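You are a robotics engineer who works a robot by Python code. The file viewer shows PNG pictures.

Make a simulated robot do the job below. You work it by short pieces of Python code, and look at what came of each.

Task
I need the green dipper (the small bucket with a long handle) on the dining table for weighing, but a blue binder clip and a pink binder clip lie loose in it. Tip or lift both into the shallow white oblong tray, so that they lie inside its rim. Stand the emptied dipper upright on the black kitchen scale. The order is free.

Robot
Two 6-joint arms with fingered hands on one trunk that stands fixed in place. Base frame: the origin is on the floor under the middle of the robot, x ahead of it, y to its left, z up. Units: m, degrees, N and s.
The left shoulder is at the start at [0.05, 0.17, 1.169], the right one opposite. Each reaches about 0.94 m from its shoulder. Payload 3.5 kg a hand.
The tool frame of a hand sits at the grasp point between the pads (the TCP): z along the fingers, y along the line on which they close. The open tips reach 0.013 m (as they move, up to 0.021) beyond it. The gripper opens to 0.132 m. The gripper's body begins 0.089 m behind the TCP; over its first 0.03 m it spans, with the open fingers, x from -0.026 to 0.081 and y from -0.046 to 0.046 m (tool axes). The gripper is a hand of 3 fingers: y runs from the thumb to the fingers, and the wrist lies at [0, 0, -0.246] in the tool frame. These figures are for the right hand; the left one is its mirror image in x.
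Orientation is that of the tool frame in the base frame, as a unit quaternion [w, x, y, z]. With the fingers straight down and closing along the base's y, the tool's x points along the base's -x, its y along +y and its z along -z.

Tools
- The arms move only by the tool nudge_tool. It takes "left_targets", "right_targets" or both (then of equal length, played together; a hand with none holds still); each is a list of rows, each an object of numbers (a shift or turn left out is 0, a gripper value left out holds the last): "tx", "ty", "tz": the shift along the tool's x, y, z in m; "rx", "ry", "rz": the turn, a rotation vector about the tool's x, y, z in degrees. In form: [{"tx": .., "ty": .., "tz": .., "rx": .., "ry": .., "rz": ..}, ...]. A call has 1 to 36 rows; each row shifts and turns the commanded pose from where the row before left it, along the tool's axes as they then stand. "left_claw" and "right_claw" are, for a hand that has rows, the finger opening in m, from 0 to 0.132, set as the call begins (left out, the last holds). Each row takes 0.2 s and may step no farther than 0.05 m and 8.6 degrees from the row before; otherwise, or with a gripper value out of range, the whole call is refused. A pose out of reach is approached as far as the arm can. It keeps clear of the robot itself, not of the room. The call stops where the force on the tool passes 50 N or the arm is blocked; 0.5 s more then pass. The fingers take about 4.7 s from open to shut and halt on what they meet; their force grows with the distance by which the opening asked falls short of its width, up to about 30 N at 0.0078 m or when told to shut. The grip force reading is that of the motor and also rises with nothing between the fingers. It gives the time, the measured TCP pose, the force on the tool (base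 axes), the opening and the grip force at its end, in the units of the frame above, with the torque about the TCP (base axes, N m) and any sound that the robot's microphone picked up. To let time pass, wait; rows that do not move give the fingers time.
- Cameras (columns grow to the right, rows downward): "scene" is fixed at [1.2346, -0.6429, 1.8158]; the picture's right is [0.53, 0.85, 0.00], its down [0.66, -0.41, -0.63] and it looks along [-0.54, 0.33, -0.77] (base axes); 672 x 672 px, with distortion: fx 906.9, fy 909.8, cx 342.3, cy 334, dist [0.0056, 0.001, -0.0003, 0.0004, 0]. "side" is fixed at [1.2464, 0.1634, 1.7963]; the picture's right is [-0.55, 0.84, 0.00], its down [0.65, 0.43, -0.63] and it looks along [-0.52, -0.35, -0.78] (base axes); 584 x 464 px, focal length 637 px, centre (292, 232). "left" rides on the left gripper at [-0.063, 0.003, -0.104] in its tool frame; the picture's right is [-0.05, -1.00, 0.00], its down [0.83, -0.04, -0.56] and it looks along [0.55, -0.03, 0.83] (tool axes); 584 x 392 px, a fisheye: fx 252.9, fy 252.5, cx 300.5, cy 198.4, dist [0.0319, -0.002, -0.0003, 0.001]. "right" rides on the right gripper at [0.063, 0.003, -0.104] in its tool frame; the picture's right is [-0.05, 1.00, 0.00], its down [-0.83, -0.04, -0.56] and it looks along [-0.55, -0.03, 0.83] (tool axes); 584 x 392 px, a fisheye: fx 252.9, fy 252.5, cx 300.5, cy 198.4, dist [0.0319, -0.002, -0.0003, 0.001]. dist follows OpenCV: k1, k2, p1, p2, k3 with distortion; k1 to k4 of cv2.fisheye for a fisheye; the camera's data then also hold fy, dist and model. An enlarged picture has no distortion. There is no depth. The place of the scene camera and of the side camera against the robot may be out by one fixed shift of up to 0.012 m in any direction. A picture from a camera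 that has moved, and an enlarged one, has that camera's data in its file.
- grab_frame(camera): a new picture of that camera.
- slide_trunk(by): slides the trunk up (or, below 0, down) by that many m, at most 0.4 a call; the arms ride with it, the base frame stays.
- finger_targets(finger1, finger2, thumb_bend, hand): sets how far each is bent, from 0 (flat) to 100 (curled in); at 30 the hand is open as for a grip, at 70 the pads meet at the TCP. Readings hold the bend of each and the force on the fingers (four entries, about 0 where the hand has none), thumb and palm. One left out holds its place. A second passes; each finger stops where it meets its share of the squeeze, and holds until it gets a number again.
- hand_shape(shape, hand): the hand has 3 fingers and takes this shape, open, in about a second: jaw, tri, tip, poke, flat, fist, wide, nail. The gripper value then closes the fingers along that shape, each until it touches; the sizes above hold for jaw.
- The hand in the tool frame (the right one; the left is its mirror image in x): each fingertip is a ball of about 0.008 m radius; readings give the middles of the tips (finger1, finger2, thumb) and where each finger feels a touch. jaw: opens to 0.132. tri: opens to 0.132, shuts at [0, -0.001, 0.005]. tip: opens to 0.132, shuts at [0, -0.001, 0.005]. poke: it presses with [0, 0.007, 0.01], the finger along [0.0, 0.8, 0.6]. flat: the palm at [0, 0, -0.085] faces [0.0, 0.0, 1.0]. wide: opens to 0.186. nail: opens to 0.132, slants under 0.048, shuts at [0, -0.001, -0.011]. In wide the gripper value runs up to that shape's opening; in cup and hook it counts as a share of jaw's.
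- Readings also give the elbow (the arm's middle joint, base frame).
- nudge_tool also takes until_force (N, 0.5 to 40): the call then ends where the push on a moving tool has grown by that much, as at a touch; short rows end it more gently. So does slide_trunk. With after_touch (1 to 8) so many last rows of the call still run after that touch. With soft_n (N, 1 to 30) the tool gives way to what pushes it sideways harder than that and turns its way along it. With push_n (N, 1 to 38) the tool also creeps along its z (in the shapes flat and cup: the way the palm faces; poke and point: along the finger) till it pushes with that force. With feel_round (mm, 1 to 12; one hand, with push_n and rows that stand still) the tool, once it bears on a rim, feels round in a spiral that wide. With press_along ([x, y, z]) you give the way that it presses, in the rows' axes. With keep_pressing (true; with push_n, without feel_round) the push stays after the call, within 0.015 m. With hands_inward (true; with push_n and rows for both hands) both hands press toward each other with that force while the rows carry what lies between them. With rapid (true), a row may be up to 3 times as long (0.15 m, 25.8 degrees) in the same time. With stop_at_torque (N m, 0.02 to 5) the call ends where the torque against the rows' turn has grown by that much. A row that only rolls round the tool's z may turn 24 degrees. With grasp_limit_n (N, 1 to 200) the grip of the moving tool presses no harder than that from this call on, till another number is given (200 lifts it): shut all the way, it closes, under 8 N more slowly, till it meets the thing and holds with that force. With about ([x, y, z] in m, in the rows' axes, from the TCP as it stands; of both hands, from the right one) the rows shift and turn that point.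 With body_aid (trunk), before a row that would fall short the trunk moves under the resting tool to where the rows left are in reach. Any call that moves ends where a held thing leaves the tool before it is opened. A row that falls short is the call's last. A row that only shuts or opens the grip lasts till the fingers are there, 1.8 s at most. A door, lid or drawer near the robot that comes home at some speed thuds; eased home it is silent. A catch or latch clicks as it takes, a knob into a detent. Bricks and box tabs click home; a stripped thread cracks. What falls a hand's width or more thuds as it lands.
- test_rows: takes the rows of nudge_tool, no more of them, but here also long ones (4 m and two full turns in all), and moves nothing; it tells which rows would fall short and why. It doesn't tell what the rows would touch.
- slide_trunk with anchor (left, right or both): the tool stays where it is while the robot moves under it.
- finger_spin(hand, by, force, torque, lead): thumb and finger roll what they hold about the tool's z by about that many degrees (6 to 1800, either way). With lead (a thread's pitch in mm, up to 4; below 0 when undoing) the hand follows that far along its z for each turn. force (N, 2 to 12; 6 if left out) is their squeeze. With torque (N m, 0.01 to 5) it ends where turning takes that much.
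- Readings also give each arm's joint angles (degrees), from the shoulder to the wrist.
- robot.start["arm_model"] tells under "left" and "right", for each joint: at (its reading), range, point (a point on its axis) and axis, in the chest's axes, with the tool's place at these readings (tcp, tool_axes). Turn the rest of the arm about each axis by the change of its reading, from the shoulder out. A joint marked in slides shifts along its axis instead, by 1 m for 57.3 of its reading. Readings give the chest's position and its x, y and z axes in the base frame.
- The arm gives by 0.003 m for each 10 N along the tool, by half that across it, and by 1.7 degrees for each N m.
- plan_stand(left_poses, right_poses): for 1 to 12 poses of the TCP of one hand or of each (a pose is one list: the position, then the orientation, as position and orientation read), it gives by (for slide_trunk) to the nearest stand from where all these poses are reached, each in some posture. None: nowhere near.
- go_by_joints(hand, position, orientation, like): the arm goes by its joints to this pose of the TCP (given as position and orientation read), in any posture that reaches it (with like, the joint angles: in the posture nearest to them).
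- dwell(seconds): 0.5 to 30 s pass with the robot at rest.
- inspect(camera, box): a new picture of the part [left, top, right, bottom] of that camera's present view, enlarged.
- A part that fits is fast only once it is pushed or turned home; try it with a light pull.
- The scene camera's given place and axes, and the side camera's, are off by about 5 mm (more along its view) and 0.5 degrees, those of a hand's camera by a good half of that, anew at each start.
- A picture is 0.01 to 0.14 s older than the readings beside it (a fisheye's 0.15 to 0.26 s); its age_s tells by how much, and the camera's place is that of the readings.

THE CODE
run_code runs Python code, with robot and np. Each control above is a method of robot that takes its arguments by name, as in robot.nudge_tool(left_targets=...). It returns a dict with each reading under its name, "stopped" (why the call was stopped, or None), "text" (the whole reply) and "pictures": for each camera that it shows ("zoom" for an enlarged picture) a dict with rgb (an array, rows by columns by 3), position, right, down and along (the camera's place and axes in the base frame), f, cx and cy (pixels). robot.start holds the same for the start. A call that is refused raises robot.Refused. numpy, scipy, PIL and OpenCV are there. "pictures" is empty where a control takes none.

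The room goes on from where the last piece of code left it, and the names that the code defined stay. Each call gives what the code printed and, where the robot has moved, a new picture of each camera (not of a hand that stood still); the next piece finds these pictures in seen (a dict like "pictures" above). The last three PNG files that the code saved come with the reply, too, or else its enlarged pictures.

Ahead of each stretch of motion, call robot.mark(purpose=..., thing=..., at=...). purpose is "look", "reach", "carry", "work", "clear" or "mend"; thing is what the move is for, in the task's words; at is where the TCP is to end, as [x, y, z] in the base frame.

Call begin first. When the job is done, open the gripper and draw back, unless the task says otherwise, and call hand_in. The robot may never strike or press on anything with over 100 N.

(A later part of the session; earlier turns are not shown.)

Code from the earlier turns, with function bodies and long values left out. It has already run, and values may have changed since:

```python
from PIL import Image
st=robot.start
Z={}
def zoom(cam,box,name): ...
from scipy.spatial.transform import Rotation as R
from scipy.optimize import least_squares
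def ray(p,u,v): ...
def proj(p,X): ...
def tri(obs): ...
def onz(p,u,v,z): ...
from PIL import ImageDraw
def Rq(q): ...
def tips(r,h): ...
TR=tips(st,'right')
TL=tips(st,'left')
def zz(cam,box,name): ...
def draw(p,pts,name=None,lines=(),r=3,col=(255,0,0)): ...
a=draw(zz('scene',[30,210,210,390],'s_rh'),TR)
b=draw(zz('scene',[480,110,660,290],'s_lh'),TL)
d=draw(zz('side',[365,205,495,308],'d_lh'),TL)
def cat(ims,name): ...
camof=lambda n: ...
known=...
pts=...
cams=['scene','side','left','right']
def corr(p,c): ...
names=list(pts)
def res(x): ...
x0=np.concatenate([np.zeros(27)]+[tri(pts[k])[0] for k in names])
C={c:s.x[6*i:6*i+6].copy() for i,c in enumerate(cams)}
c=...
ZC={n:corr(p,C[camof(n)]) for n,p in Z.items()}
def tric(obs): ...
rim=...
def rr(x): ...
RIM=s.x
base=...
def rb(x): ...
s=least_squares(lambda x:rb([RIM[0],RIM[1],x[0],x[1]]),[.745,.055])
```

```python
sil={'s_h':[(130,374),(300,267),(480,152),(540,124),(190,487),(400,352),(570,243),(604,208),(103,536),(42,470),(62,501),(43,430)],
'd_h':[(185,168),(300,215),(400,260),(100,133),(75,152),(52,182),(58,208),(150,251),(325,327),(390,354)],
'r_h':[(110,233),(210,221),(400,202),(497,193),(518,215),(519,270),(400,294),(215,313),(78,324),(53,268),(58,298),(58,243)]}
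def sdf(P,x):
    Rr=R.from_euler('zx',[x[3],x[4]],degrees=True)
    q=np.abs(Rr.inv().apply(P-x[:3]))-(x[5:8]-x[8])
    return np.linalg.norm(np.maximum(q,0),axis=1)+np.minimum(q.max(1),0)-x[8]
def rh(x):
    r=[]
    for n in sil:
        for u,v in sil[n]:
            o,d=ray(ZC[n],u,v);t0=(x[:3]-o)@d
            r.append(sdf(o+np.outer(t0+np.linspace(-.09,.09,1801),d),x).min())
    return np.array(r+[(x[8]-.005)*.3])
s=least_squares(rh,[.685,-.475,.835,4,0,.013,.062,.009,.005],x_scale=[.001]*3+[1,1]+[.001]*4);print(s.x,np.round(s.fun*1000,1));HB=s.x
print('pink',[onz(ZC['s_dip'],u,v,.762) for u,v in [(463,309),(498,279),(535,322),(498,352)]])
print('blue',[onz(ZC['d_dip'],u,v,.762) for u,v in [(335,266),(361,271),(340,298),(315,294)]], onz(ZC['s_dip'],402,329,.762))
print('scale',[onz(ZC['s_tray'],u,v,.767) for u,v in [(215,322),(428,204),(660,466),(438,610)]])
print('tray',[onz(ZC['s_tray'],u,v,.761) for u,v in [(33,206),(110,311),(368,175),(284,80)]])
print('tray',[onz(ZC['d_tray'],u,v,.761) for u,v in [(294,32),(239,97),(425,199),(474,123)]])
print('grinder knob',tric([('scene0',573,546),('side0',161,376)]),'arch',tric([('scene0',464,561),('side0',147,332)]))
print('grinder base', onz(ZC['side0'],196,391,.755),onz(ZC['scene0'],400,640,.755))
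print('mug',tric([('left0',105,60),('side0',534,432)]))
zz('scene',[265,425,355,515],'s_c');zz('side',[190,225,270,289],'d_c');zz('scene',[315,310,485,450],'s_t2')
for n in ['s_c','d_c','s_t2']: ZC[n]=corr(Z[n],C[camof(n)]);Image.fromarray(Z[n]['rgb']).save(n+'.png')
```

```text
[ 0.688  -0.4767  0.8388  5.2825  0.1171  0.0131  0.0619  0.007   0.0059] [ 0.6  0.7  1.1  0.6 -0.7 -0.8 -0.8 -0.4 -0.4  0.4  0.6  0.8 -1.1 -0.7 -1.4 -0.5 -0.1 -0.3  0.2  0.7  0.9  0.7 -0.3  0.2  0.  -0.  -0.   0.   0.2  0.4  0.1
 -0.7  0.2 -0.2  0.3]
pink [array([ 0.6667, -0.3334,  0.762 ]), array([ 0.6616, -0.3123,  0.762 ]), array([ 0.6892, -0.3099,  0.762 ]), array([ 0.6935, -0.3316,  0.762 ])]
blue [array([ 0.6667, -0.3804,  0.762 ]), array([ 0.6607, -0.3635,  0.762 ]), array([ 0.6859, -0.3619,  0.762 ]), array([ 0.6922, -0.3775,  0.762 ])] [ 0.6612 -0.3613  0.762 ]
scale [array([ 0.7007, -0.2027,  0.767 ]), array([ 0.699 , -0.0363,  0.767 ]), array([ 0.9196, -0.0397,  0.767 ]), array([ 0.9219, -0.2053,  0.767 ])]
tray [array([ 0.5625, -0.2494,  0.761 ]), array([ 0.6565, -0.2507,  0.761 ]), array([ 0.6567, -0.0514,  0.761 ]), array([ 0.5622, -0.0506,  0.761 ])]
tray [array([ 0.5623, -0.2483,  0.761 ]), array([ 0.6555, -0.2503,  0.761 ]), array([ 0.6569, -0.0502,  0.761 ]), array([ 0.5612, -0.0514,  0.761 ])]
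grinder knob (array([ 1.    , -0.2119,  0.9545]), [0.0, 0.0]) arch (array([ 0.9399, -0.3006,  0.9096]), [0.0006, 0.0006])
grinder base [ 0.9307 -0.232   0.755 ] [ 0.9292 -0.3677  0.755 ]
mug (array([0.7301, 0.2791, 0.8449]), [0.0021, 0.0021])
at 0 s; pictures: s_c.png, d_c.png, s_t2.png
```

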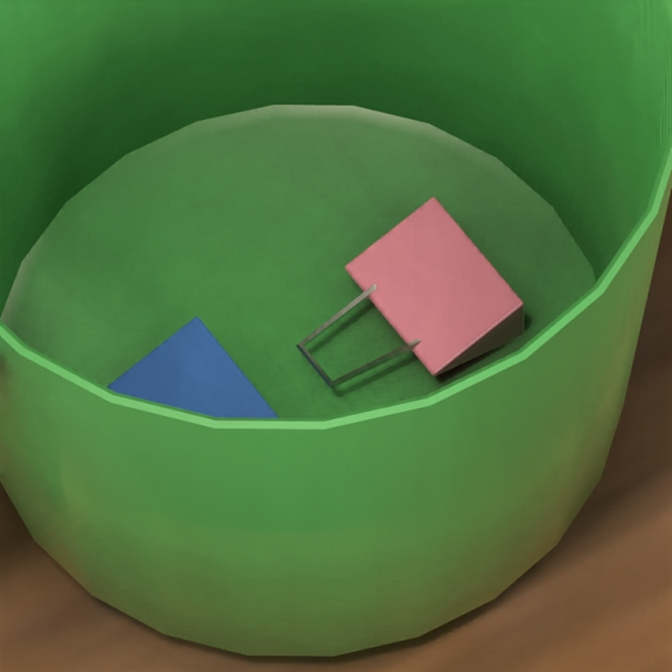

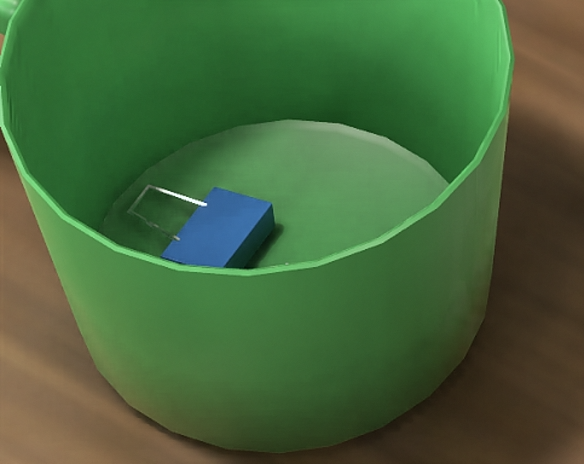

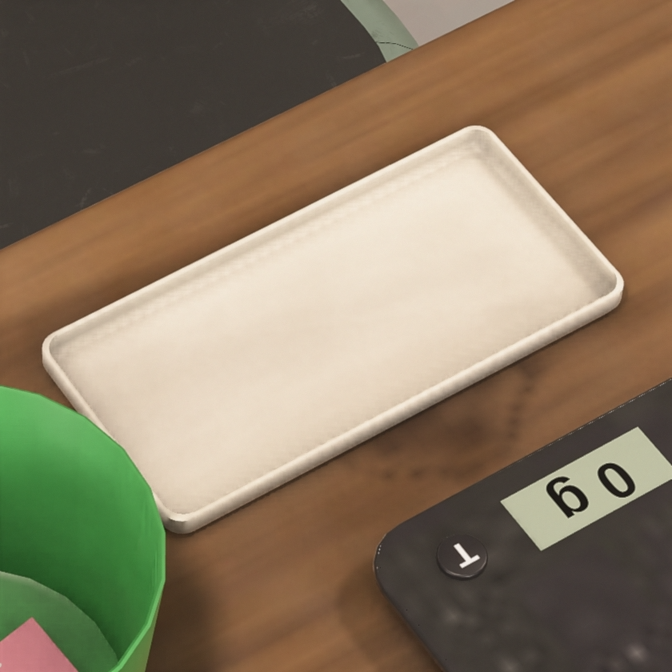

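```python
AM=st['arm_model']['right'];CH=np.array(st['chest position']);CA=np.array(st['chest axes'])
def fk(q,dz=0,AM=AM):
    Rm=np.eye(3);t=np.zeros(3);P=[]
    for i in range(7):
        a=np.array(AM['axis'][i]);p=np.array(AM['point'][i]);d=q[i]-AM['at'][i]
        P.append(Rm@p+t)
        if np.linalg.norm(a)<.5: continue
        a=a/np.linalg.norm(a)
        if AM['slides'][i]: t=t+Rm@a*d/57.3
        else:
            Ri=R.from_rotvec(a*np.radians(d)).as_matrix();t=t+Rm@(p-Ri@p);Rm=Rm@Ri
    W=lambda p:CA.T@p+CH+[0,0,dz]
    return W(Rm@np.array(AM['tcp'])+t),R.from_matrix(CA.T@Rm@np.array(AM['tool_axes']).T),[W(p) for p in P]
def ik(p,Rt,q0,dz=0):
    idx=[0,1,3,4,5,6]
    def f(x):
        q=np.zeros(7);q[idx]=x;a,b,_=fk(q,dz);return np.r_[(a-p)*5,(b*Rt.inv()).as_rotvec()]
    s=least_squares(f,np.array(q0,float)[idx],method='lm');q=np.zeros(7);q[idx]=s.x;return q
print(fk(st['right_joint angles'])[0])
Rz=lambda a:R.from_euler('z',a,degrees=True)
Rx=lambda a:R.from_euler('x',a,degrees=True)
RC=np.array([.6772,-.3482,.850]) # rim centre
hd=np.array([np.sin(np.radians(5)),-np.cos(np.radians(5)),0])
Rside=R.from_matrix(np.array([[0,-1,0],[0,0,-1],[1,0,0]]).T)
def plan(gy,dyaw,gam,q0,flip=False,dz=0,s_=.105,lip=(.609,-.195,.768)):
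    Rg=Rz(gy)*Rside*(Rz(180) if flip else Rz(0));pg=RC+hd*s_;pg[2]=.839;pg=pg+Rg.apply([0,0,.004])
    q=ik(pg-Rg.apply([0,0,.06]),Rg,q0,dz);print(' pre',q.round(0));q=ik(pg,Rg,q,dz);print(' grasp',q.round(0))
    d=Rz(gam).apply([0,1,0]);ax=np.cross([0,0,1],d)
    for th in [0,15,30,45,60,75,90,105,120,135]:
        Rt=R.from_rotvec(ax*np.radians(th));Rd=Rt*Rz(dyaw)
        L=np.array(lip)+[0,0,max(0,.105*np.cos(np.radians(th))+.01)]
        c=L-Rt.apply(d*.0674)
        p=c+Rd.apply(pg-RC);q=ik(p,Rd*Rg,q,dz);print(' ',th,p.round(3),q.round(1))
for a in [(5,0,0,[40,55,8,45,50,0,0],False),(5,0,-10,[40,55,8,45,50,0,0],False),(30,20,0,None,False),(30,30,0,None,False)]:
    for q0 in ([40,55,0,8,45,50,-90],[40,55,0,8,-135,-50,90]):
        print(a[:3],q0);plan(a[0],a[1],a[2],q0,a[4])
```

```text
[ 0.4809 -0.4855  0.9933]
(5, 0, 0) [40, 55, 0, 8, 45, 50, -90]
 pre [  43.   54.    0.    8.  -62.   57. -134.]
 grasp [  37.   57.    0.   10.  -59.   52. -134.]
  0 [ 0.622 -0.367  0.872] [  33.6   53.     0.     4.1  -52.9   51.4 -140.4]
  15 [ 0.622 -0.364  0.913] [  33.1   57.4    0.     2.5  -56.6   47.4 -150.2]
  30 [ 0.622 -0.349  0.945] [  31.    60.9    0.     1.   -58.2   42.8 -161.9]
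  45 [ 0.622 -0.324  0.966] [  27.2   63.     0.    -0.4  -56.8   37.6 -176.6]
  60 [ 0.622 -0.29   0.974] [  21.7   63.4    0.    -1.5  -50.3   32.1 -196.3]
  75 [ 0.622 -0.25   0.968] [  14.5   62.     0.    -2.1  -35.8   27.6 -223.7]
  90 [ 0.622 -0.206  0.95 ] [   6.1   59.1    0.    -2.1  -13.7   26.6 -258.2]
  105 [ 0.622 -0.161  0.937] [  -2.7   57.2    0.    -1.7    8.5   28.2 -292.2]
  120 [ 0.622 -0.119  0.922] [ -10.9   55.7    0.    -0.9   25.5   32.5 -321. ]
  135 [ 0.622 -0.081  0.897] [ -17.7   53.3    0.     0.5   35.6   38.5 -343. ]
(5, 0, 0) [40, 55, 0, 8, -135, -50, 90]
 pre [  43.   54.    0.    8. -242.  -57.   46.]
 grasp [  37.   57.    0.   10. -239.  -52.   46.]
  0 [ 0.622 -0.367  0.872] [  33.6   53.     0.     4.1 -232.9  -51.4   39.6]
  15 [ 0.622 -0.364  0.913] [  33.1   57.4    0.     2.5 -236.6  -47.4   29.8]
  30 [ 0.622 -0.349  0.945] [  31.    60.9    0.     1.  -238.2  -42.8   18.1]
  45 [ 0.622 -0.324  0.966] [  27.2   63.     0.    -0.4 -236.8  -37.6    3.4]
  60 [ 0.622 -0.29   0.974] [  21.7   63.4    0.    -1.5 -230.3  -32.1  -16.3]
  75 [ 0.622 -0.25   0.968] [  14.5   62.     0.    -2.1 -215.8  -27.6  -43.7]
  90 [ 0.622 -0.206  0.95 ] [   6.1   59.1    0.    -2.1 -193.7  -26.5  -78.2]
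  105 [ 0.622 -0.161  0.937] [  -2.7   57.2    0.    -1.7 -171.5  -28.2 -112.2]
  120 [ 0.622 -0.119  0.922] [ -10.9   55.7    0.    -0.9 -154.5  -32.5 -141. ]
  135 [ 0.622 -0.081  0.897] [ -17.7   53.3    0.     0.5 -144.4  -38.5 -163. ]
(5, 0, -10) [40, 55, 0, 8, 45, 50, -90]
 pre [  43.   54.    0.    8.  -62.   57. -134.]
 grasp [  37.   57.    0.   10.  -59.   52. -134.]
  0 [ 0.61  -0.366  0.872] [  34.4   52.2    0.     3.7  -53.3   52.4 -140.7]
  15 [ 0.611 -0.363  0.912] [  33.7   57.8    0.     1.7  -59.7   45.7 -147.5]
  30 [ 0.613 -0.349  0.943] [  30.9   62.6    0.    -0.   -64.5   37.8 -155.3]
  45 [ 0.618 -0.325  0.963] [  25.7   66.1    0.    -1.4  -66.6   28.5 -165.4]
  60 [ 0.623 -0.292  0.97 ] [  18.5   67.9    0.    -2.3  -61.9   17.8 -182.2]
  75 [ 0.63  -0.254  0.964] [   9.5   67.8    0.    -2.5  -23.6    8.4 -232. ]
  90 [ 0.638 -0.211  0.946] [  -0.2   65.8    0.    -1.8   48.2   13.3 -314.7]
  105 [ 0.645 -0.168  0.933] [  -9.4   64.8    0.    -0.7   68.4   24.4 -345.8]
  120 [ 0.652 -0.127  0.919] [ -17.3   63.6    0.     1.    74.6   35.4 -363.3]
  135 [ 0.659 -0.091  0.894] [ -23.4   61.3    0.     3.2   75.4   45.  -375.6]
(5, 0, -10) [40, 55, 0, 8, -135, -50, 90]
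 pre [  43.   54.    0.    8. -242.  -57.   46.]
 grasp [  37.   57.    0.   10. -239.  -52.   46.]
  0 [ 0.61  -0.366  0.872] [  34.4   52.2    0.     3.7 -233.3  -52.3   39.3]
  15 [ 0.611 -0.363  0.912] [  33.7   57.8    0.     1.7 -239.7  -45.7   32.5]
  30 [ 0.613 -0.349  0.943] [  30.8   62.6    0.    -0.  -244.5  -37.8   24.8]
  45 [ 0.618 -0.325  0.963] [  25.7   66.1    0.    -1.4 -246.6  -28.5   14.6]
  60 [ 0.623 -0.292  0.97 ] [  18.5   67.9    0.    -2.3 -241.9  -17.8   -2.1]
  75 [ 0.63  -0.254  0.964] [   9.5   67.8    0.    -2.5 -203.6   -8.4  -52. ]
  90 [ 0.638 -0.211  0.946] [  -0.2   65.8    0.    -1.8 -131.9  -13.3 -134.7]
  105 [ 0.645 -0.168  0.933] [  -9.4   64.8    0.    -0.7 -111.6  -24.4 -165.8]
  120 [ 0.652 -0.127  0.919] [ -17.3   63.6    0.     1.  -105.4  -35.4 -183.3]
  135 [ 0.659 -0.091  0.894] [ -23.4   61.3    0.     3.2 -104.7  -45.  -195.6]
(30, 20, 0) [40, 55, 0, 8, 45, 50, -90]
 pre [  49.   60.    0.   14.  -85.   81. -120.]
 grasp [  43.   61.    0.   15.  -82.   76. -120.]
  0 [ 0.656 -0.354  0.872] [  39.7   63.     0.    13.4  -89.9   89.7 -117. ]
  15 [ 0.656 -0.352  0.91 ] [  39.    70.     0.    11.1 -100.1   84.3 -119. ]
  30 [ 0.656 -0.339  0.939] [  36.5   76.4    0.     8.8 -110.5   77.9 -120.2]
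  45 [ 0.656 -0.316  0.957] [  31.8   81.6    0.     6.5 -121.9   70.3 -120.1]
  60 [ 0.656 -0.284  0.963] [  24.9   85.2    0.     4.3 -135.3   61.5 -117.4]
  75 [ 0.656 -0.247  0.956] [  15.6   86.4    0.     2.7 -152.6   52.3 -110.3]
  90 [ 0.656 -0.206  0.937] [   4.5   84.6    0.     1.8 -175.9   44.8  -96.3]
  105 [ 0.656 -0.164  0.925] [  -7.    82.3    0.     2.1 -203.    45.   -77.5]
  120 [ 0.656 -0.125  0.912] [ -17.4   78.8    0.     3.4 -225.2   51.8  -63.4]
  135 [ 0.656 -0.09   0.889] [ -25.6   73.6    0.     5.6 -241.2   61.   -55.7]
(30, 20, 0) [40, 55, 0, 8, -135, -50, 90]
 pre [  49.   60.    0.   14. -265.  -81.   60.]
 grasp [  43.   61.    0.   15. -262.  -76.   60.]
  0 [ 0.656 -0.354  0.872] [  39.7   63.     0.    13.4 -269.9  -89.7   63. ]
  15 [ 0.656 -0.352  0.91 ] [  39.    70.     0.    11.1 -280.1  -84.3   61. ]
  30 [ 0.656 -0.339  0.939] [  36.5   76.4    0.     8.8 -290.6  -77.9   59.8]
  45 [ 0.656 -0.316  0.957] [  31.8   81.6    0.     6.5 -301.9  -70.3   59.9]
  60 [ 0.656 -0.284  0.963] [  24.9   85.2    0.     4.3 -315.4  -61.5   62.6]
  75 [ 0.656 -0.247  0.956] [  15.6   86.3    0.     2.7 -332.6  -52.2   69.7]
  90 [ 0.656 -0.206  0.937] [   4.5   84.6    0.     1.8 -355.9  -44.8   83.7]
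  105 [ 0.656 -0.164  0.925] [  -7.    82.3    0.     2.1 -383.   -45.   102.5]
  120 [ 0.656 -0.125  0.912] [ -17.4   78.8    0.     3.4 -405.2  -51.8  116.6]
  135 [ 0.656 -0.09   0.889] [ -25.5   73.6    0.     5.6 -421.2  -61.   124.3]
(30, 30, 0) [40, 55, 0, 8, 45, 50, -90]
 pre [  49.   60.    0.   14.  -85.   81. -120.]
 grasp [  43.   61.    0.   15.  -82.   76. -120.]
  0 [ 0.671 -0.345  0.872] [  37.9   64.8    0.    15.9  -93.3   97.1 -115.3]
  15 [ 0.671 -0.343  0.908] [  37.2   71.8    0.    13.7 -104.3   91.8 -116.8]
  30 [ 0.671 -0.33   0.934] [  34.6   78.1    0.    11.4 -115.3   85.7 -117.2]
  45 [ 0.671 -0.309  0.95 ] [  30.1   83.4    0.     9.2 -127.3   78.7 -116.2]
  60 [ 0.671 -0.279  0.955] [  23.4   87.     0.     7.1 -140.9   70.9 -113. ]
  75 [ 0.671 -0.244  0.947] [  14.5   88.3    0.     5.5 -157.4   63.1 -106.2]
  90 [ 0.671 -0.206  0.928] [   4.    86.9    0.     4.6 -177.6   57.   -94.8]
  105 [ 0.671 -0.167  0.916] [  -6.8   84.7    0.     4.8 -199.6   57.   -80.5]
  120 [ 0.671 -0.13   0.903] [ -16.5   81.2    0.     6.1 -219.1   62.2  -68.8]
  135 [ 0.671 -0.097  0.882] [ -24.3   76.1    0.     8.2 -234.5   69.8  -61.2]
(30, 30, 0) [40, 55, 0, 8, -135, -50, 90]
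 pre [  49.   60.    0.   14. -265.  -81.   60.]
 grasp [  43.   61.    0.   15. -262.  -76.   60.]
  0 [ 0.671 -0.345  0.872] [  37.9   64.9    0.    15.9 -273.3  -97.1   64.6]
  15 [ 0.671 -0.343  0.908] [  37.2   71.8    0.    13.7 -284.3  -91.8   63.2]
  30 [ 0.671 -0.33   0.934] [  34.6   78.1    0.    11.4 -295.3  -85.7   62.8]
  45 [ 0.671 -0.309  0.95 ] [  30.1   83.4    0.     9.2 -307.3  -78.7   63.8]
  60 [ 0.671 -0.279  0.955] [  23.4   87.     0.     7.1 -320.9  -70.9   67. ]
  75 [ 0.671 -0.244  0.947] [  14.5   88.3    0.     5.5 -337.5  -63.1   73.8]
  90 [ 0.671 -0.206  0.928] [   4.    86.9    0.     4.6 -357.6  -57.    85.2]
  105 [ 0.671 -0.167  0.916] [  -6.8   84.7    0.     4.8 -379.6  -57.    99.5]
  120 [ 0.671 -0.13   0.903] [ -16.5   81.2    0.     6.1 -399.1  -62.2  111.2]
  135 [ 0.671 -0.097  0.882] [ -24.3   76.1    0.     8.2 -414.5  -69.8  118.8]
at 0 s; pictures: none, as the robot has not moved
```

```python
plan(20,20,0,[40,55,0,8,100,-70,-120],True,s_=.108,lip=(.609,-.205,.768))
plan(20,15,0,[40,55,0,8,100,-70,-120],True,s_=.108,lip=(.609,-.205,.768))
def rows(start,poses):
    p0,R0=start;out=[]
    for p,Rr in poses:
        t=R0.inv().apply(p-p0);w=(R0.inv()*Rr).as_rotvec(degrees=True)
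        out.append(dict(zip(['tx','ty','tz','rx','ry','rz'],map(float,np.r_[t,w]))));p0,R0=p,Rr
    return out
def pose(r,h='right'): return np.array(r[h+'_position']),Rq(r[h+'_orientation'])
def ease(t,a=.25):
    t=np.clip(t,0,1);v=1/(1-a)
    return np.where(t<a,v*t*t/(2*a),np.where(t>1-a,1-v*(1-t)**2/(2*a),v*(t-a/2)))
def slerp(A,B,t): return R.from_rotvec((B*A.inv()).as_rotvec()*float(t))*A
def bez(P,t):
    P=[np.array(p,float) for p in P]
    while len(P)>1:P=[a*(1-t)+b*t for a,b in zip(P,P[1:])]
    return P[0]
def stat(rw): print(len(rw),'max step',max(np.linalg.norm([r['tx'],r['ty'],r['tz']]) for r in rw),max(np.linalg.norm([r['rx'],r['ry'],r['rz']]) for r in rw))
def show(r):
    print({k:v for k,v in r.items() if k.startswith('right') or k in('stopped','t','chest position')});print([l for l in r['text'].split('\n') if not l.startswith(('left','right','chest','trunk'))])
Rg=Rz(20)*Rside*Rz(180)
pg=np.array([.688,-.4767,.839])-hd*.021+Rg.apply([0,0,.001]);print(pg)
ppre=pg-Rg.apply([0,0,.05])
p0,R0=pose(st);N=22
P1=[(bez([p0,p0+[.04,0,-.06],ppre-Rg.apply([0,0,.05]),ppre],float(ease(i/N))),slerp(R0,Rg,ease(i/(N-2)))) for i in range(1,N+1)]
q=st['right_joint angles']
for p,Rr in P1:
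    q=ik(p,Rr,q);print(p,q.round(0),fk(q)[2][5])
rw=rows((p0,R0),P1);stat(rw)
print(robot.test_rows(right_targets=rows((p0,R0),P1+[(pg,Rg)]))['text'])
```

```text
pre [  48.   58.    0.   11.  102.  -71. -124.]
 grasp [  42.   59.    0.   13.  105.  -66. -124.]
  0 [ 0.658 -0.368  0.872] [  40.3   61.7    0.    11.7   94.7  -81.4 -118.7]
  15 [ 0.658 -0.365  0.911] [  39.6   68.3    0.     9.5   85.1  -76.  -121.7]
  30 [ 0.658 -0.351  0.941] [  37.1   74.2    0.     7.3   75.5  -69.4 -124.2]
  45 [ 0.658 -0.328  0.96 ] [  32.7   79.     0.     5.    65.1  -61.3 -125.5]
  60 [ 0.658 -0.296  0.966] [  25.9   82.     0.     2.9   52.7  -51.6 -124.5]
  75 [ 0.658 -0.258  0.959] [  16.9   82.7    0.     1.3   35.8  -40.7 -118.5]
  90 [ 0.658 -0.216  0.941] [   6.1   80.7    0.     0.4    9.1  -31.1 -101.7]
  105 [ 0.658 -0.174  0.928] [ -5.2  78.3   0.    0.6 -27.3 -30.9 -74.3]
  120 [ 0.658 -0.133  0.914] [-15.6  75.    0.    1.8 -54.4 -39.3 -56. ]
  135 [ 0.658 -0.098  0.891] [-23.8  70.1   0.    3.9 -70.9 -50.1 -48.5]
 pre [  48.   58.    0.   11.  102.  -71. -124.]
 grasp [  42.   59.    0.   13.  105.  -66. -124.]
  0 [ 0.649 -0.372  0.872] [  40.7   60.5    0.    10.5   97.2  -77.5 -120.2]
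  15 [ 0.649 -0.369  0.912] [  40.    67.1    0.     8.3   88.1  -72.1 -123.8]
  30 [ 0.649 -0.355  0.943] [  37.6   72.8    0.     6.    79.1  -65.4 -127. ]
  45 [ 0.649 -0.331  0.962] [  33.1   77.4    0.     3.8   69.5  -57.2 -129.2]
  60 [ 0.649 -0.298  0.969] [  26.4   80.2    0.     1.8   58.1  -47.  -129.4]
  75 [ 0.649 -0.259  0.963] [  17.4   80.6    0.     0.1   42.1  -35.1 -124.5]
  90 [ 0.649 -0.216  0.945] [   6.5   78.3    0.    -0.6   13.   -24.1 -105.6]
  105 [ 0.649 -0.173  0.932] [ -5.   75.9   0.   -0.5 -32.7 -24.  -69. ]
  120 [ 0.649 -0.131  0.918] [-15.5  72.7   0.    0.7 -62.  -34.1 -48.8]
  135 [ 0.649 -0.095  0.894] [-23.8  68.1   0.    2.8 -77.3 -46.  -42.7]
[ 0.6871 -0.4554  0.839 ]
[ 0.4837 -0.4867  0.992 ] [  36.   97.    0.    7.    1.  -97. -126.] [ 0.482  -0.4889  1.2384]
[ 0.4857 -0.4867  0.989 ] [  37.   97.    0.    7.    3.  -97. -125.] [ 0.4793 -0.4955  1.2351]
[ 0.4892 -0.4867  0.9838] [  38.   96.    0.    7.    6.  -97. -124.] [ 0.4745 -0.5063  1.229 ]
[ 0.4942 -0.4868  0.9764] [  40.   95.    0.    7.   10.  -96. -123.] [ 0.4676 -0.5209  1.219 ]
[ 0.5011 -0.4868  0.9666] [  42.   94.    0.    8.   16.  -94. -122.] [ 0.4584 -0.5385  1.2037]
[ 0.5097 -0.4869  0.9546] [  44.   91.    0.    8.   22.  -92. -120.] [ 0.4484 -0.5563  1.1829]
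[ 0.519  -0.4869  0.9421] [  46.   89.    0.    8.   28.  -90. -119.] [ 0.4387 -0.5719  1.1589]
[ 0.5286 -0.4869  0.9295] [  47.   86.    0.    8.   35.  -88. -119.] [ 0.4293 -0.5852  1.1324]
[ 0.5385 -0.4867  0.9171] [  49.   83.    0.    8.   41.  -86. -118.] [ 0.4203 -0.5958  1.1038]
[ 0.5487 -0.4865  0.9051] [  50.   80.    0.    9.   47.  -84. -118.] [ 0.412  -0.6035  1.0734]
[ 0.5589 -0.486   0.8935] [  51.   77.    0.    9.   54.  -82. -118.] [ 0.4047 -0.6082  1.0418]
[ 0.5693 -0.4854  0.8826] [  52.   74.    0.    9.   60.  -80. -119.] [ 0.3985 -0.6097  1.0095]
[ 0.5797 -0.4846  0.8725] [  52.   71.    0.   10.   67.  -78. -119.] [ 0.3937 -0.6081  0.9769]
[ 0.59   -0.4835  0.8634] [  52.   68.    0.   10.   74.  -76. -120.] [ 0.3905 -0.6032  0.9447]
[ 0.6001 -0.4822  0.8555] [  51.   65.    0.   10.   82.  -75. -121.] [ 0.3889 -0.5951  0.9132]
[ 0.6101 -0.4805  0.849 ] [  51.   62.    0.   11.   89.  -74. -122.] [ 0.3899 -0.585   0.8855]
[ 0.6195 -0.4785  0.844 ] [  50.   60.    0.   11.   95.  -73. -123.] [ 0.3937 -0.5749  0.8644]
[ 0.6272 -0.4766  0.8411] [  49.   59.    0.   11.   99.  -72. -124.] [ 0.3979 -0.5665  0.8501]
[ 0.633  -0.4749  0.8397] [  48.   58.    0.   11.  101.  -71. -124.] [ 0.4019 -0.5606  0.8419]
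[ 0.637  -0.4736  0.8391] [  47.   58.    0.   11.  102.  -71. -124.] [ 0.4054 -0.5578  0.8391]
[ 0.6393 -0.4728  0.839 ] [  47.   58.    0.   12.  103.  -71. -124.] [ 0.4078 -0.557   0.839 ]
[ 0.6401 -0.4725  0.839 ] [  47.   58.    0.   12.  103.  -71. -124.] [ 0.4086 -0.5567  0.839 ]
22 max step 0.015863263211289405 7.28049864835629
right hand would fall short: row 17, 18, 19, 20 (row 17: the arm would meet the robot's body; short by 0.005 m and 2.0 degrees; the last pose is in reach with the trunk moved by -0.05 m; with body_aid the robot looks for a place from which the rows are in reach)
right fingertips at the last pose, as now bent (base frame): [[0.687, -0.441, 0.914], [0.695, -0.463, 0.914], [0.69, -0.452, 0.765]]
at 0 s; pictures: scene, side
```

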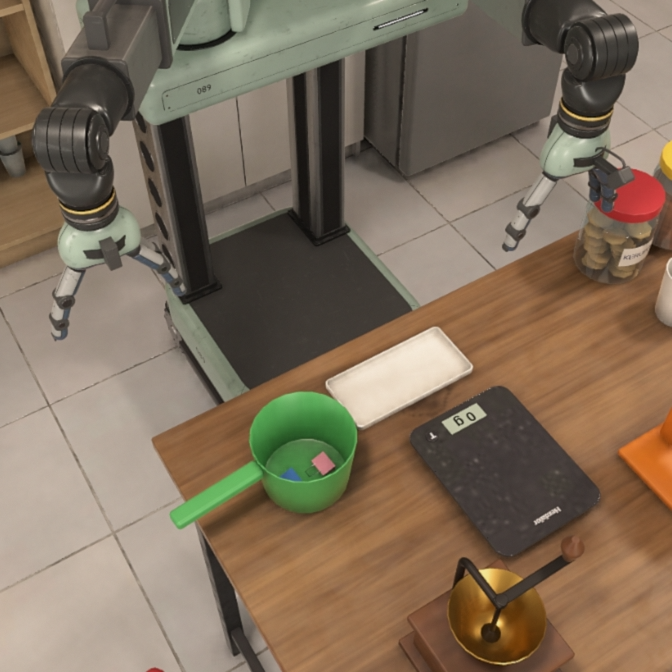

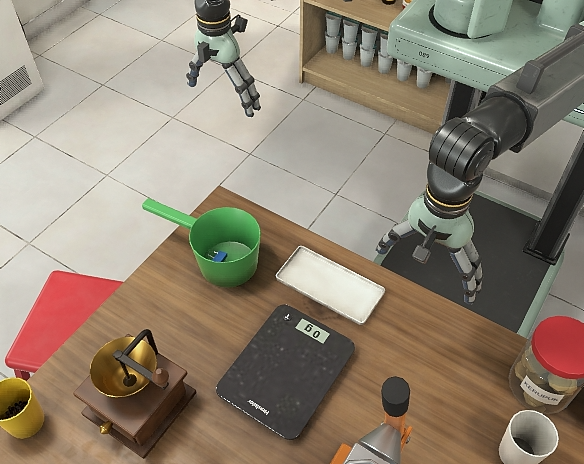

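```python
def pourpose(th,dyaw,L,Rg=Rg,pg=pg,gam=0):
    d=Rz(gam).apply([0,1,0]);ax=np.cross([0,0,1],d)
    Rt=R.from_rotvec(ax*np.radians(th));Rd=Rt*Rz(dyaw)
    c=np.array(L)-Rt.apply(d*.0674)
    return c+Rd.apply(pg-RC),Rd*Rg
def T(P,**k): print(robot.test_rows(right_targets=rows((p0,R0),P),**k)['text'].split('\n')[0])
T([(ppre,Rg)]);T([(pg,Rg)])
T(P1[:12]+[(ppre,Rg),(pg,Rg)])
PP=[pourpose(th,22,[.609,-.205,.768+max(0,.105*np.cos(np.radians(th))+.01)]) for th in range(0,136,15)]
pf=pg-RC+np.array([.82,-.121,.85+.02])
T([P1[10],(ppre,Rg),(pg,Rg),(pg+[0,0,.03],Rg)]+PP+[(p+[0,0,.02],r) for p,r in PP[::-1][:6]]+[(pf+[0,0,.04],Rg),(pf,Rg),(pf-Rg.apply([0,0,.08]),Rg)])
```

```text
right hand would fall short: row 1 (row 1: the arm would meet the robot's body; short by 0.015 m and 7.0 degrees; the last pose is in reach with the trunk moved by -0.05 m; with body_aid the robot looks for a place from which the rows are in reach)
right hand would fall short: row 1 (row 1: the arm would meet the robot's body; short by 0.011 m and 5.0 degrees; the last pose is in reach with the trunk moved by -0.05 m; with body_aid the robot looks for a place from which the rows are in reach)
right hand would fall short: row 13, 14 (row 13: the arm would meet the robot's body; short by 0.017 m and 8.0 degrees; the last pose is in reach with the trunk moved by -0.05 m; with body_aid the robot looks for a place from which the rows are in reach)
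right hand would fall short: row 2, 3 (row 2: the arm would meet the robot's body; short by 0.017 m and 8.0 degrees; another posture of the arm reaches the last pose; with body_aid the robot looks for a place from which the rows are in reach)
at 0 s; pictures: scene, side
```

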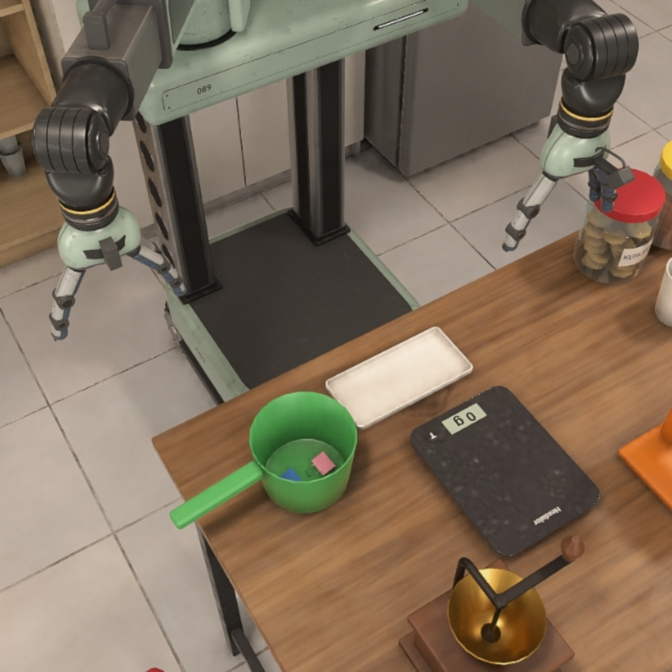

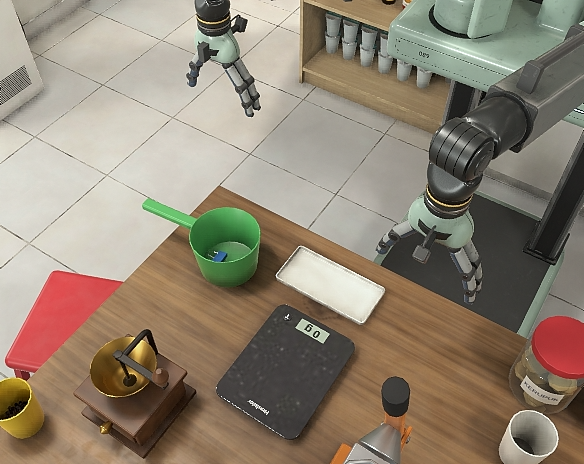

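```python
plan(20,26,0,[40,55,0,8,100,-70,-120],True,dz=-.07,s_=.108,lip=(.609,-.205,.768))
for dy in (0,-5,-10,10):
    Rf=Rz(dy)*Rg;pf=Rz(dy).apply(pg-RC)+np.array([.82,-.121,.87])
    print(dy,ik(pf,Rf,[10,60,0,10,110,-50,-120],-.07).round(1),ik(pf-Rf.apply([0,0,.09]),Rf,[10,60,0,10,110,-50,-120],-.07).round(1))
def pq(p,Rr):q=Rr.as_quat();return [float(x) for x in np.r_[p,q[3],q[:3]]]
print(robot.plan_stand(right_poses=[pq(*P1[15]),pq(*P1[17]),pq(ppre,Rg),pq(pg,Rg),pq(*pourpose(90,26,[.609,-.205,.778])),pq(*pourpose(130,26,[.609,-.205,.768]))])['text'])
```

```text
pre [  48.   64.    0.    9.  100.  -70. -118.]
 grasp [  42.   65.    0.   11.  103.  -65. -118.]
  0 [ 0.667 -0.362  0.872] [  39.5   68.6    0.    11.6   91.6  -85.8 -111.4]
  15 [ 0.667 -0.36   0.909] [  38.9   76.     0.     9.8   81.   -81.5 -113.3]
  30 [ 0.667 -0.347  0.938] [  36.4   82.6    0.     8.    70.   -76.4 -114.6]
  45 [ 0.667 -0.324  0.956] [  31.9   88.1    0.     6.1   58.1  -70.2 -114.9]
  60 [ 0.667 -0.293  0.961] [  25.3   91.9    0.     4.3   44.3  -63.  -113.3]
  75 [ 0.667 -0.256  0.954] [  16.4   93.3    0.     2.7   27.2  -55.  -108.2]
  90 [ 0.667 -0.216  0.935] [  5.8  91.8   0.    1.7   5.4 -48.  -97.7]
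  105 [ 0.667 -0.175  0.923] [ -5.3  89.4   0.    1.7 -20.  -47.  -82.7]
  120 [ 0.667 -0.136  0.91 ] [-15.4  85.6   0.    2.6 -42.7 -51.7 -70. ]
  135 [ 0.667 -0.102  0.887] [-23.5  80.    0.    4.3 -60.2 -58.9 -62.1]
0 [  14.5   67.1    0.    11.2  119.6  -40.6 -126.7] [  20.4   64.2    0.     7.5  117.1  -46.7 -126.7]
-5 [  12.8   66.4    0.    10.1  127.2  -35.9 -133.2] [  18.    63.     0.     6.1  125.   -41.6 -133.2]
-10 [  10.9   65.6    0.     9.2  137.2  -31.7 -141.8] [  15.1   61.8    0.     4.9  135.4  -37.  -141.8]
10 [  16.8   68.6    0.    13.6  108.9  -50.4 -118.2] [  23.6   66.6    0.    10.5  106.3  -57.  -118.2]
by: -0.3
at 0 s; pictures: scene, side
```

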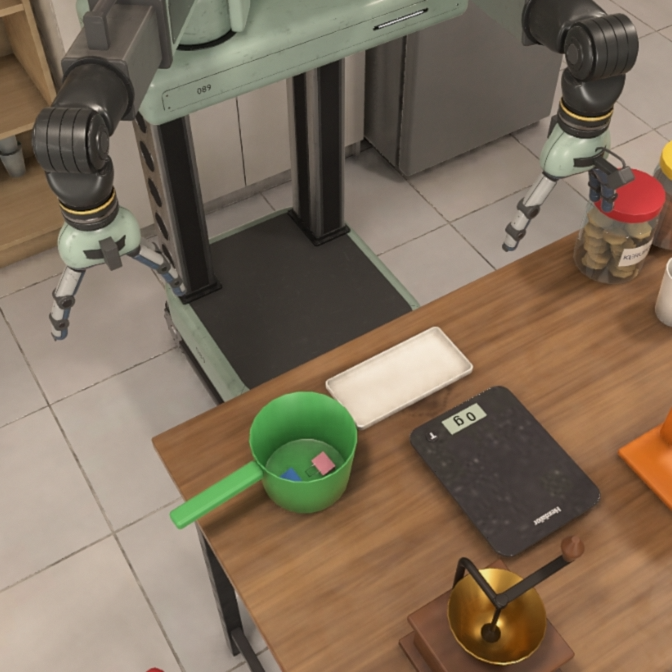

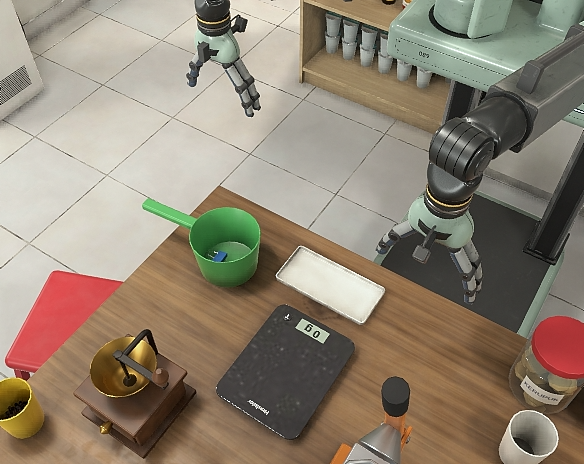

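```python
for nm,P in [('15',P1[15]),('17',P1[17]),('pre',(ppre,Rg)),('g',(pg,Rg)),('90',pourpose(90,26,[.609,-.205,.778])),('130',pourpose(130,26,[.609,-.205,.768]))]:
    print(nm,robot.plan_stand(right_poses=[pq(*P)])['text'])
for dz in (.05,.07,.09):
    u=np.array([0,0,dz]);print(dz)
    T([(ppre+u,Rg),(pg+u,Rg)])
    T([(p+u,r) for p,r in P1+[(pg,Rg)]])
    pf=pg-RC+np.array([.82,-.121,.87])
    T([(ppre+u,Rg),(pf+u,Rg),(pf-Rg.apply([0,0,.09])+u,Rg)])
```

```text
15 by: -0.2
17 by: -0.2
pre by: -0.2
g by: -0.3
90 by: 0.0
130 by: 0.0
0.05
every row is in reach
every row is in reach
every row is in reach
0.07
every row is in reach
every row is in reach
every row is in reach
0.09
every row is in reach
every row is in reach
every row is in reach
at 0 s; pictures: scene, side
```

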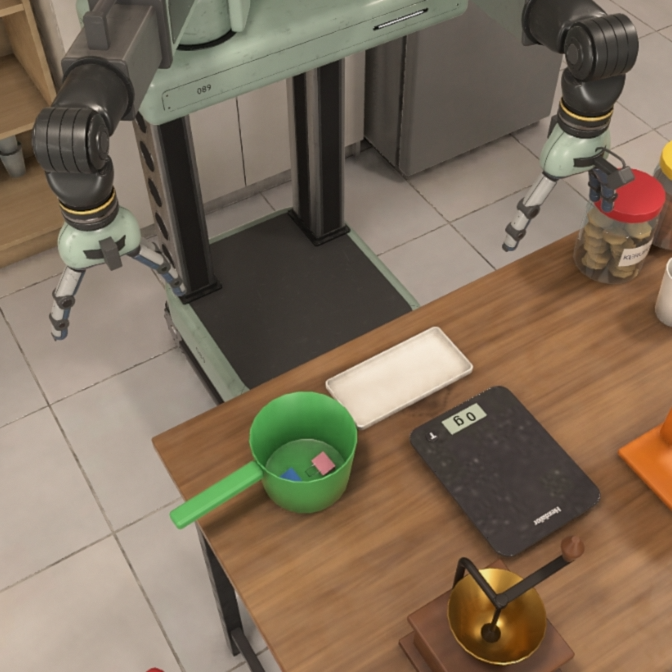

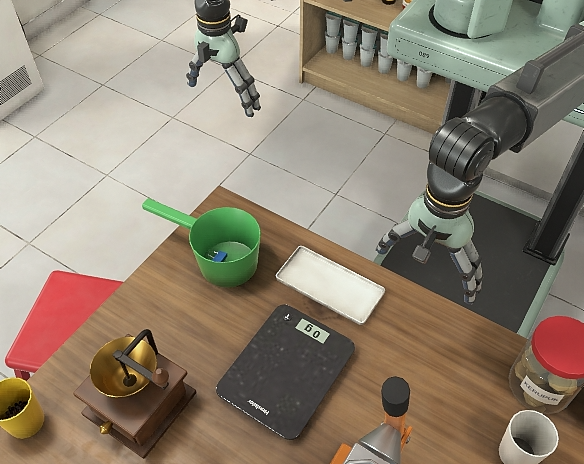

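```python
robot.mark(purpose='reach',thing='green dipper',at=[float(x) for x in pg])
r=robot.slide_trunk(by=-.09,anchor='left');show(r);print(r['left_position'])
p0,R0=pose(r);N=20
P1=[(bez([p0,p0+[.04,0,-.03],ppre-Rg.apply([0,0,.05]),ppre],float(ease(i/N))),slerp(R0,Rg,ease(i/(N-1)))) for i in range(1,N+1)]
rw=rows((p0,R0),P1);stat(rw)
t=robot.test_rows(right_targets=rows((p0,R0),P1+[(pg,Rg)]))['text'];print(t)
if t.startswith('every row'):
    r=robot.nudge_tool(right_targets=rw,right_claw=.056);show(r)
    p,Rr=pose(r);print(p-ppre,(Rr*Rg.inv()).as_rotvec(degrees=True))
```

```text
{'stopped': None, 't': 2.0, 'right_position': [0.4815, -0.4849, 0.9039], 'right_orientation': [0.0, 0.0, 1.0, 0.001], 'right_contact_force': [1.0, -0.1, 0.8], 'right_ft_torque': [0.0, -0.02, 0.02], 'right_width': 0.1321, 'right_grip_force': 0.0, 'right_shape': 'jaw', 'right_bend': [30.0, 30.0, 30.0], 'right_finger forces': [0.0, 0.0, 0.1, 0.0, 0.0, 0.0], 'right_fingertips': [[0.0114, 0.0745, 0.005], [-0.0117, 0.0738, 0.0045], [0.0008, -0.0747, 0.0047]], 'right_joint angles': [36.1, 97.5, 0.0, 6.8, 0.0, -97.5, -126.1], 'right_elbow': [0.403, -0.4267, 1.1369], 'chest position': [0.0006, -0.0008, 1.0795]}
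['t: 2.0']
[0.6655, 0.0386, 1.0176]
20 max step 0.012569486451257893 7.657970189513421
every row is in reach
right fingertips at the last pose, as now bent (base frame): [[0.688, -0.442, 0.913], [0.697, -0.465, 0.913], [0.692, -0.454, 0.764]]
{'stopped': None, 't': 6.8, 'right_position': [0.6406, -0.4742, 0.8388], 'right_orientation': [0.406, 0.406, 0.581, 0.576], 'right_contact_force': [-0.6, -0.3, -0.2], 'right_ft_torque': [0.0, 0.02, 0.0], 'right_width': 0.0551, 'right_grip_force': 0.1, 'right_shape': 'jaw', 'right_bend': [53.0, 53.0, 53.0], 'right_finger forces': [0.0, 0.0, 0.0, 0.0, 0.1, 0.0], 'right_fingertips': [[0.0123, 0.0363, 0.0048], [-0.0121, 0.036, 0.0051], [-0.0002, -0.0375, 0.0037]], 'right_joint angles': [47.1, 65.5, 0.0, 9.2, 99.6, -69.2, -116.4], 'right_elbow': [0.3477, -0.4906, 0.8842], "right joints allow a turn about the tool's z of": [280.0, -50.0], 'chest position': [0.0006, -0.0009, 1.0795]}
['t: 6.8']
[ 0.0005 -0.0017 -0.0002] [-0.332   0.2325 -0.1235]
at 7 s; pictures: scene, right, side
```

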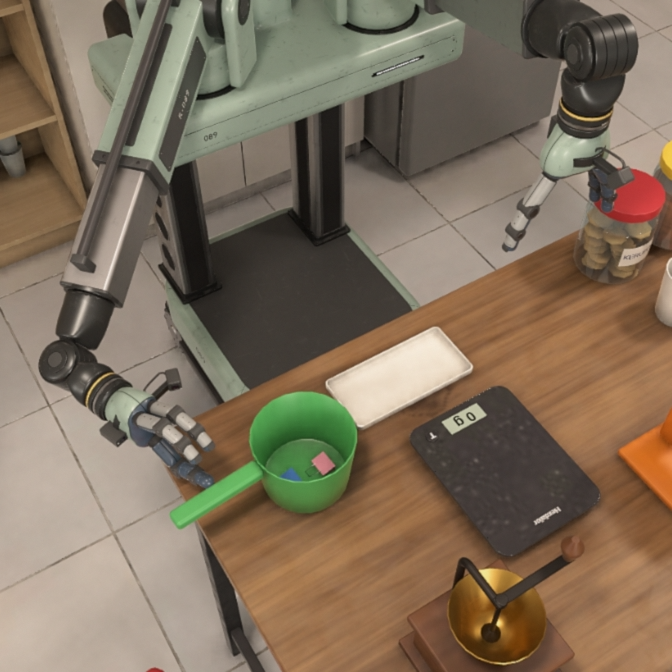

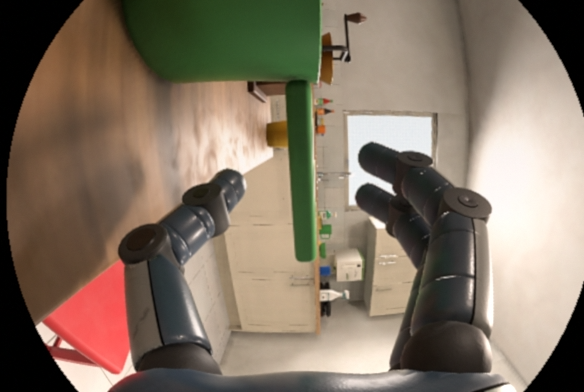

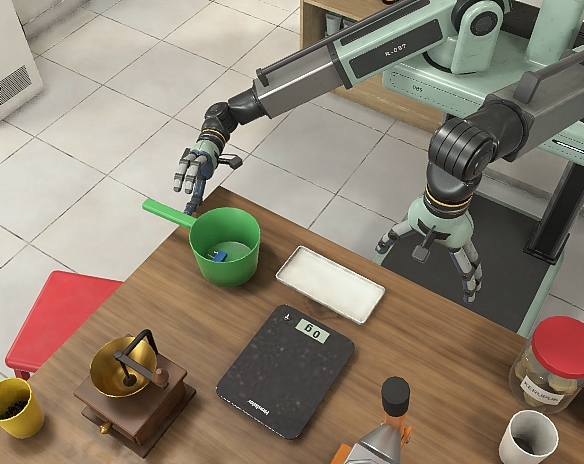

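```python
pr=seen['right'];Z['right1']=pr
def circ(c,rad,Rr=None,n=48):
    a=np.linspace(0,2*np.pi,n+1);P=np.stack([rad*np.cos(a),rad*np.sin(a),0*a],1)
    return (P if Rr is None else Rr.apply(P))+c
def onplane(p,u,v,P,n):
    o,d=ray(p,u,v);return o+d*((np.array(P)-o)@n)/(d@n)
Rh=Rz(5.2)
def boxl(c,h,Rr):
    L=[]
    for sx in(-1,1):
        L.append(Rr.apply(np.array([[sx,-1,-1],[sx,1,-1],[sx,1,1],[sx,-1,1],[sx,-1,-1]])*h)+c)
    return L
z1=zz('right',[200,60,420,280],'r_h1');draw(z1,[pg],'r_h1',lines=boxl(HB[:3],HB[5:8],Rh)+[circ(RC,.0674)])
z2=zz('right',[110,0,340,150],'r_c1');draw(z2,[],'r_c1',lines=[circ(RC,.0674),circ([RC[0],RC[1],.746],.057)])
z3=zz('scene',[130,390,280,540],'s_g1');draw(corr(z3,C['scene']),tips(r,'right'),'s_g1')
print(pr['position'])
```

```text
[ 0.5214 -0.4496  0.8424]
at 7 s; pictures: r_h1.png, r_c1.png, s_g1.png
```

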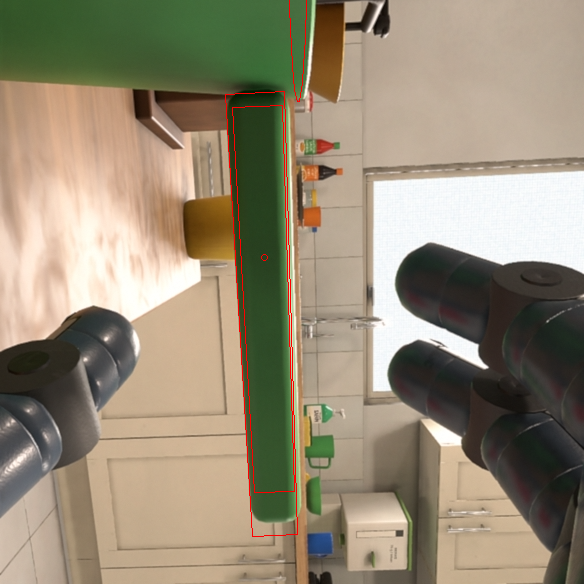

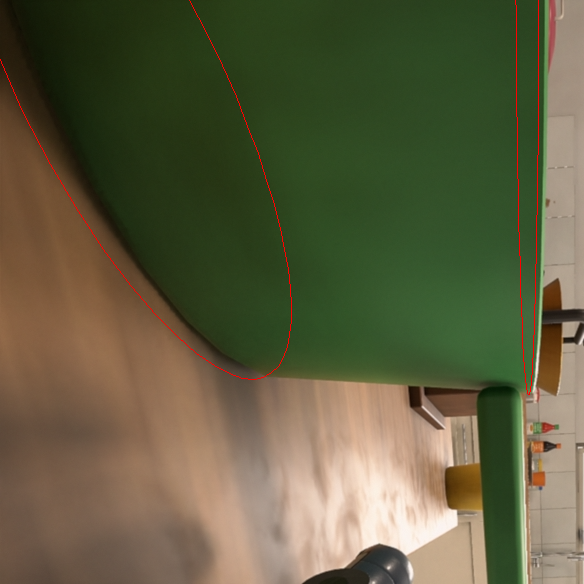

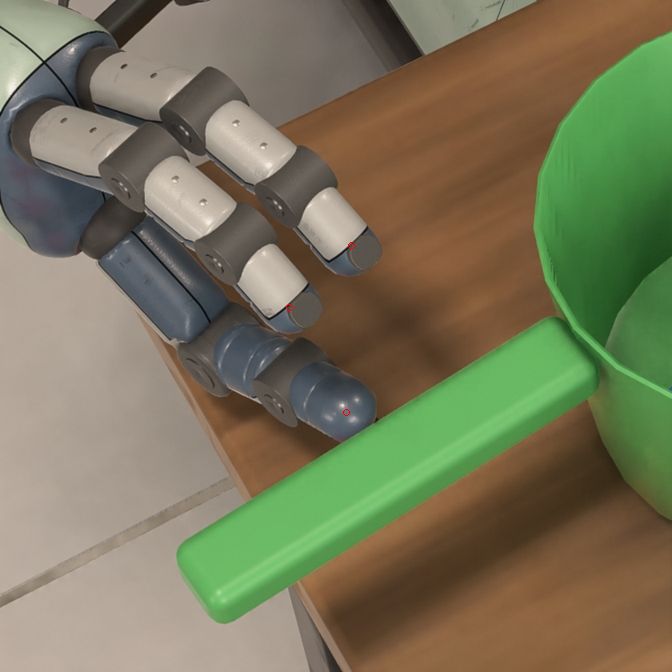

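```python
RC=np.array([.6772,-.3482,.8515])
pg=np.array([.688,-.4767,.840])-hd*.021-Rg.apply([0,0,.0035]);print(pg)
robot.mark(purpose='reach',thing='green dipper',at=[float(x) for x in pg])
N=6
P2=[(ppre+(pg-ppre)*float(ease(i/N,.35)),Rg) for i in range(1,N+1)]
r=robot.nudge_tool(right_targets=rows((ppre,Rg),P2),right_claw=.036);show(r)
p,Rr=pose(r);print(p-pg,(Rr*Rg.inv()).as_rotvec(degrees=True))
if r['stopped'] is None and np.linalg.norm(p-pg)<.004 and np.linalg.norm(r['right_contact_force'])<3:
    r=robot.nudge_tool(right_targets=[{},{},{}],right_claw=0.0);show(r)
rg=r
```

```text
[ 0.6829 -0.457   0.84  ]
{'stopped': None, 't': 8.5, 'right_position': [0.6825, -0.4567, 0.8388], 'right_orientation': [0.406, 0.406, 0.581, 0.576], 'right_contact_force': [-0.2, 0.7, 0.3], 'right_ft_torque': [0.01, 0.01, -0.04], 'right_width': 0.0355, 'right_grip_force': 0.0, 'right_shape': 'jaw', 'right_bend': [59.0, 59.0, 59.0], 'right_finger forces': [0.1, 0.1, 0.0, 0.1, 0.1, 0.0], 'right_fingertips': [[0.0117, 0.0259, 0.005], [-0.0121, 0.0262, 0.0053], [-0.0005, -0.0273, 0.0044]], 'right_joint angles': [42.7, 66.4, 0.0, 10.1, 101.3, -65.1, -116.3], 'right_elbow': [0.3865, -0.4783, 0.8802], "right joints allow a turn about the tool's z of": [280.0, -50.0], 'chest position': [0.0006, -0.0009, 1.0795]}
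['t: 8.5']
[-0.0004  0.0003 -0.0012] [-0.332   0.2325 -0.1235]
{'stopped': None, 't': 10.3, 'right_position': [0.6824, -0.4567, 0.8386], 'right_orientation': [0.406, 0.406, 0.581, 0.576], 'right_contact_force': [0.3, 0.3, -0.1], 'right_mean force': [-0.04, 0.02, -0.11], 'right_ft_torque': [-0.04, -0.01, -0.05], 'right_width': 0.0115, 'right_grip_force': 29.9, 'right_shape': 'jaw', 'right_bend': [68.0, 68.0, 66.0], 'right_finger forces': [13.8, 14.0, 0.1, 0.0, 27.7, 0.0], 'right_fingertips': [[0.0129, 0.012, 0.0051], [-0.0126, 0.0118, 0.0046], [0.0001, -0.0149, 0.003]], 'right_touch': [[0.0119, 0.0071, 0.0047], [-0.0109, 0.0072, 0.0045], [0.0002, -0.0087, 0.0031]], 'right_joint angles': [42.8, 66.4, 0.0, 10.1, 101.4, -65.1, -116.3], 'right_elbow': [0.3834, -0.4771, 0.8854], "right joints allow a turn about the tool's z of": [280.0, -50.0], 'chest position': [0.0006, -0.0009, 1.0795]}
['t: 10.3']
at 10 s; pictures: scene, right, side
```

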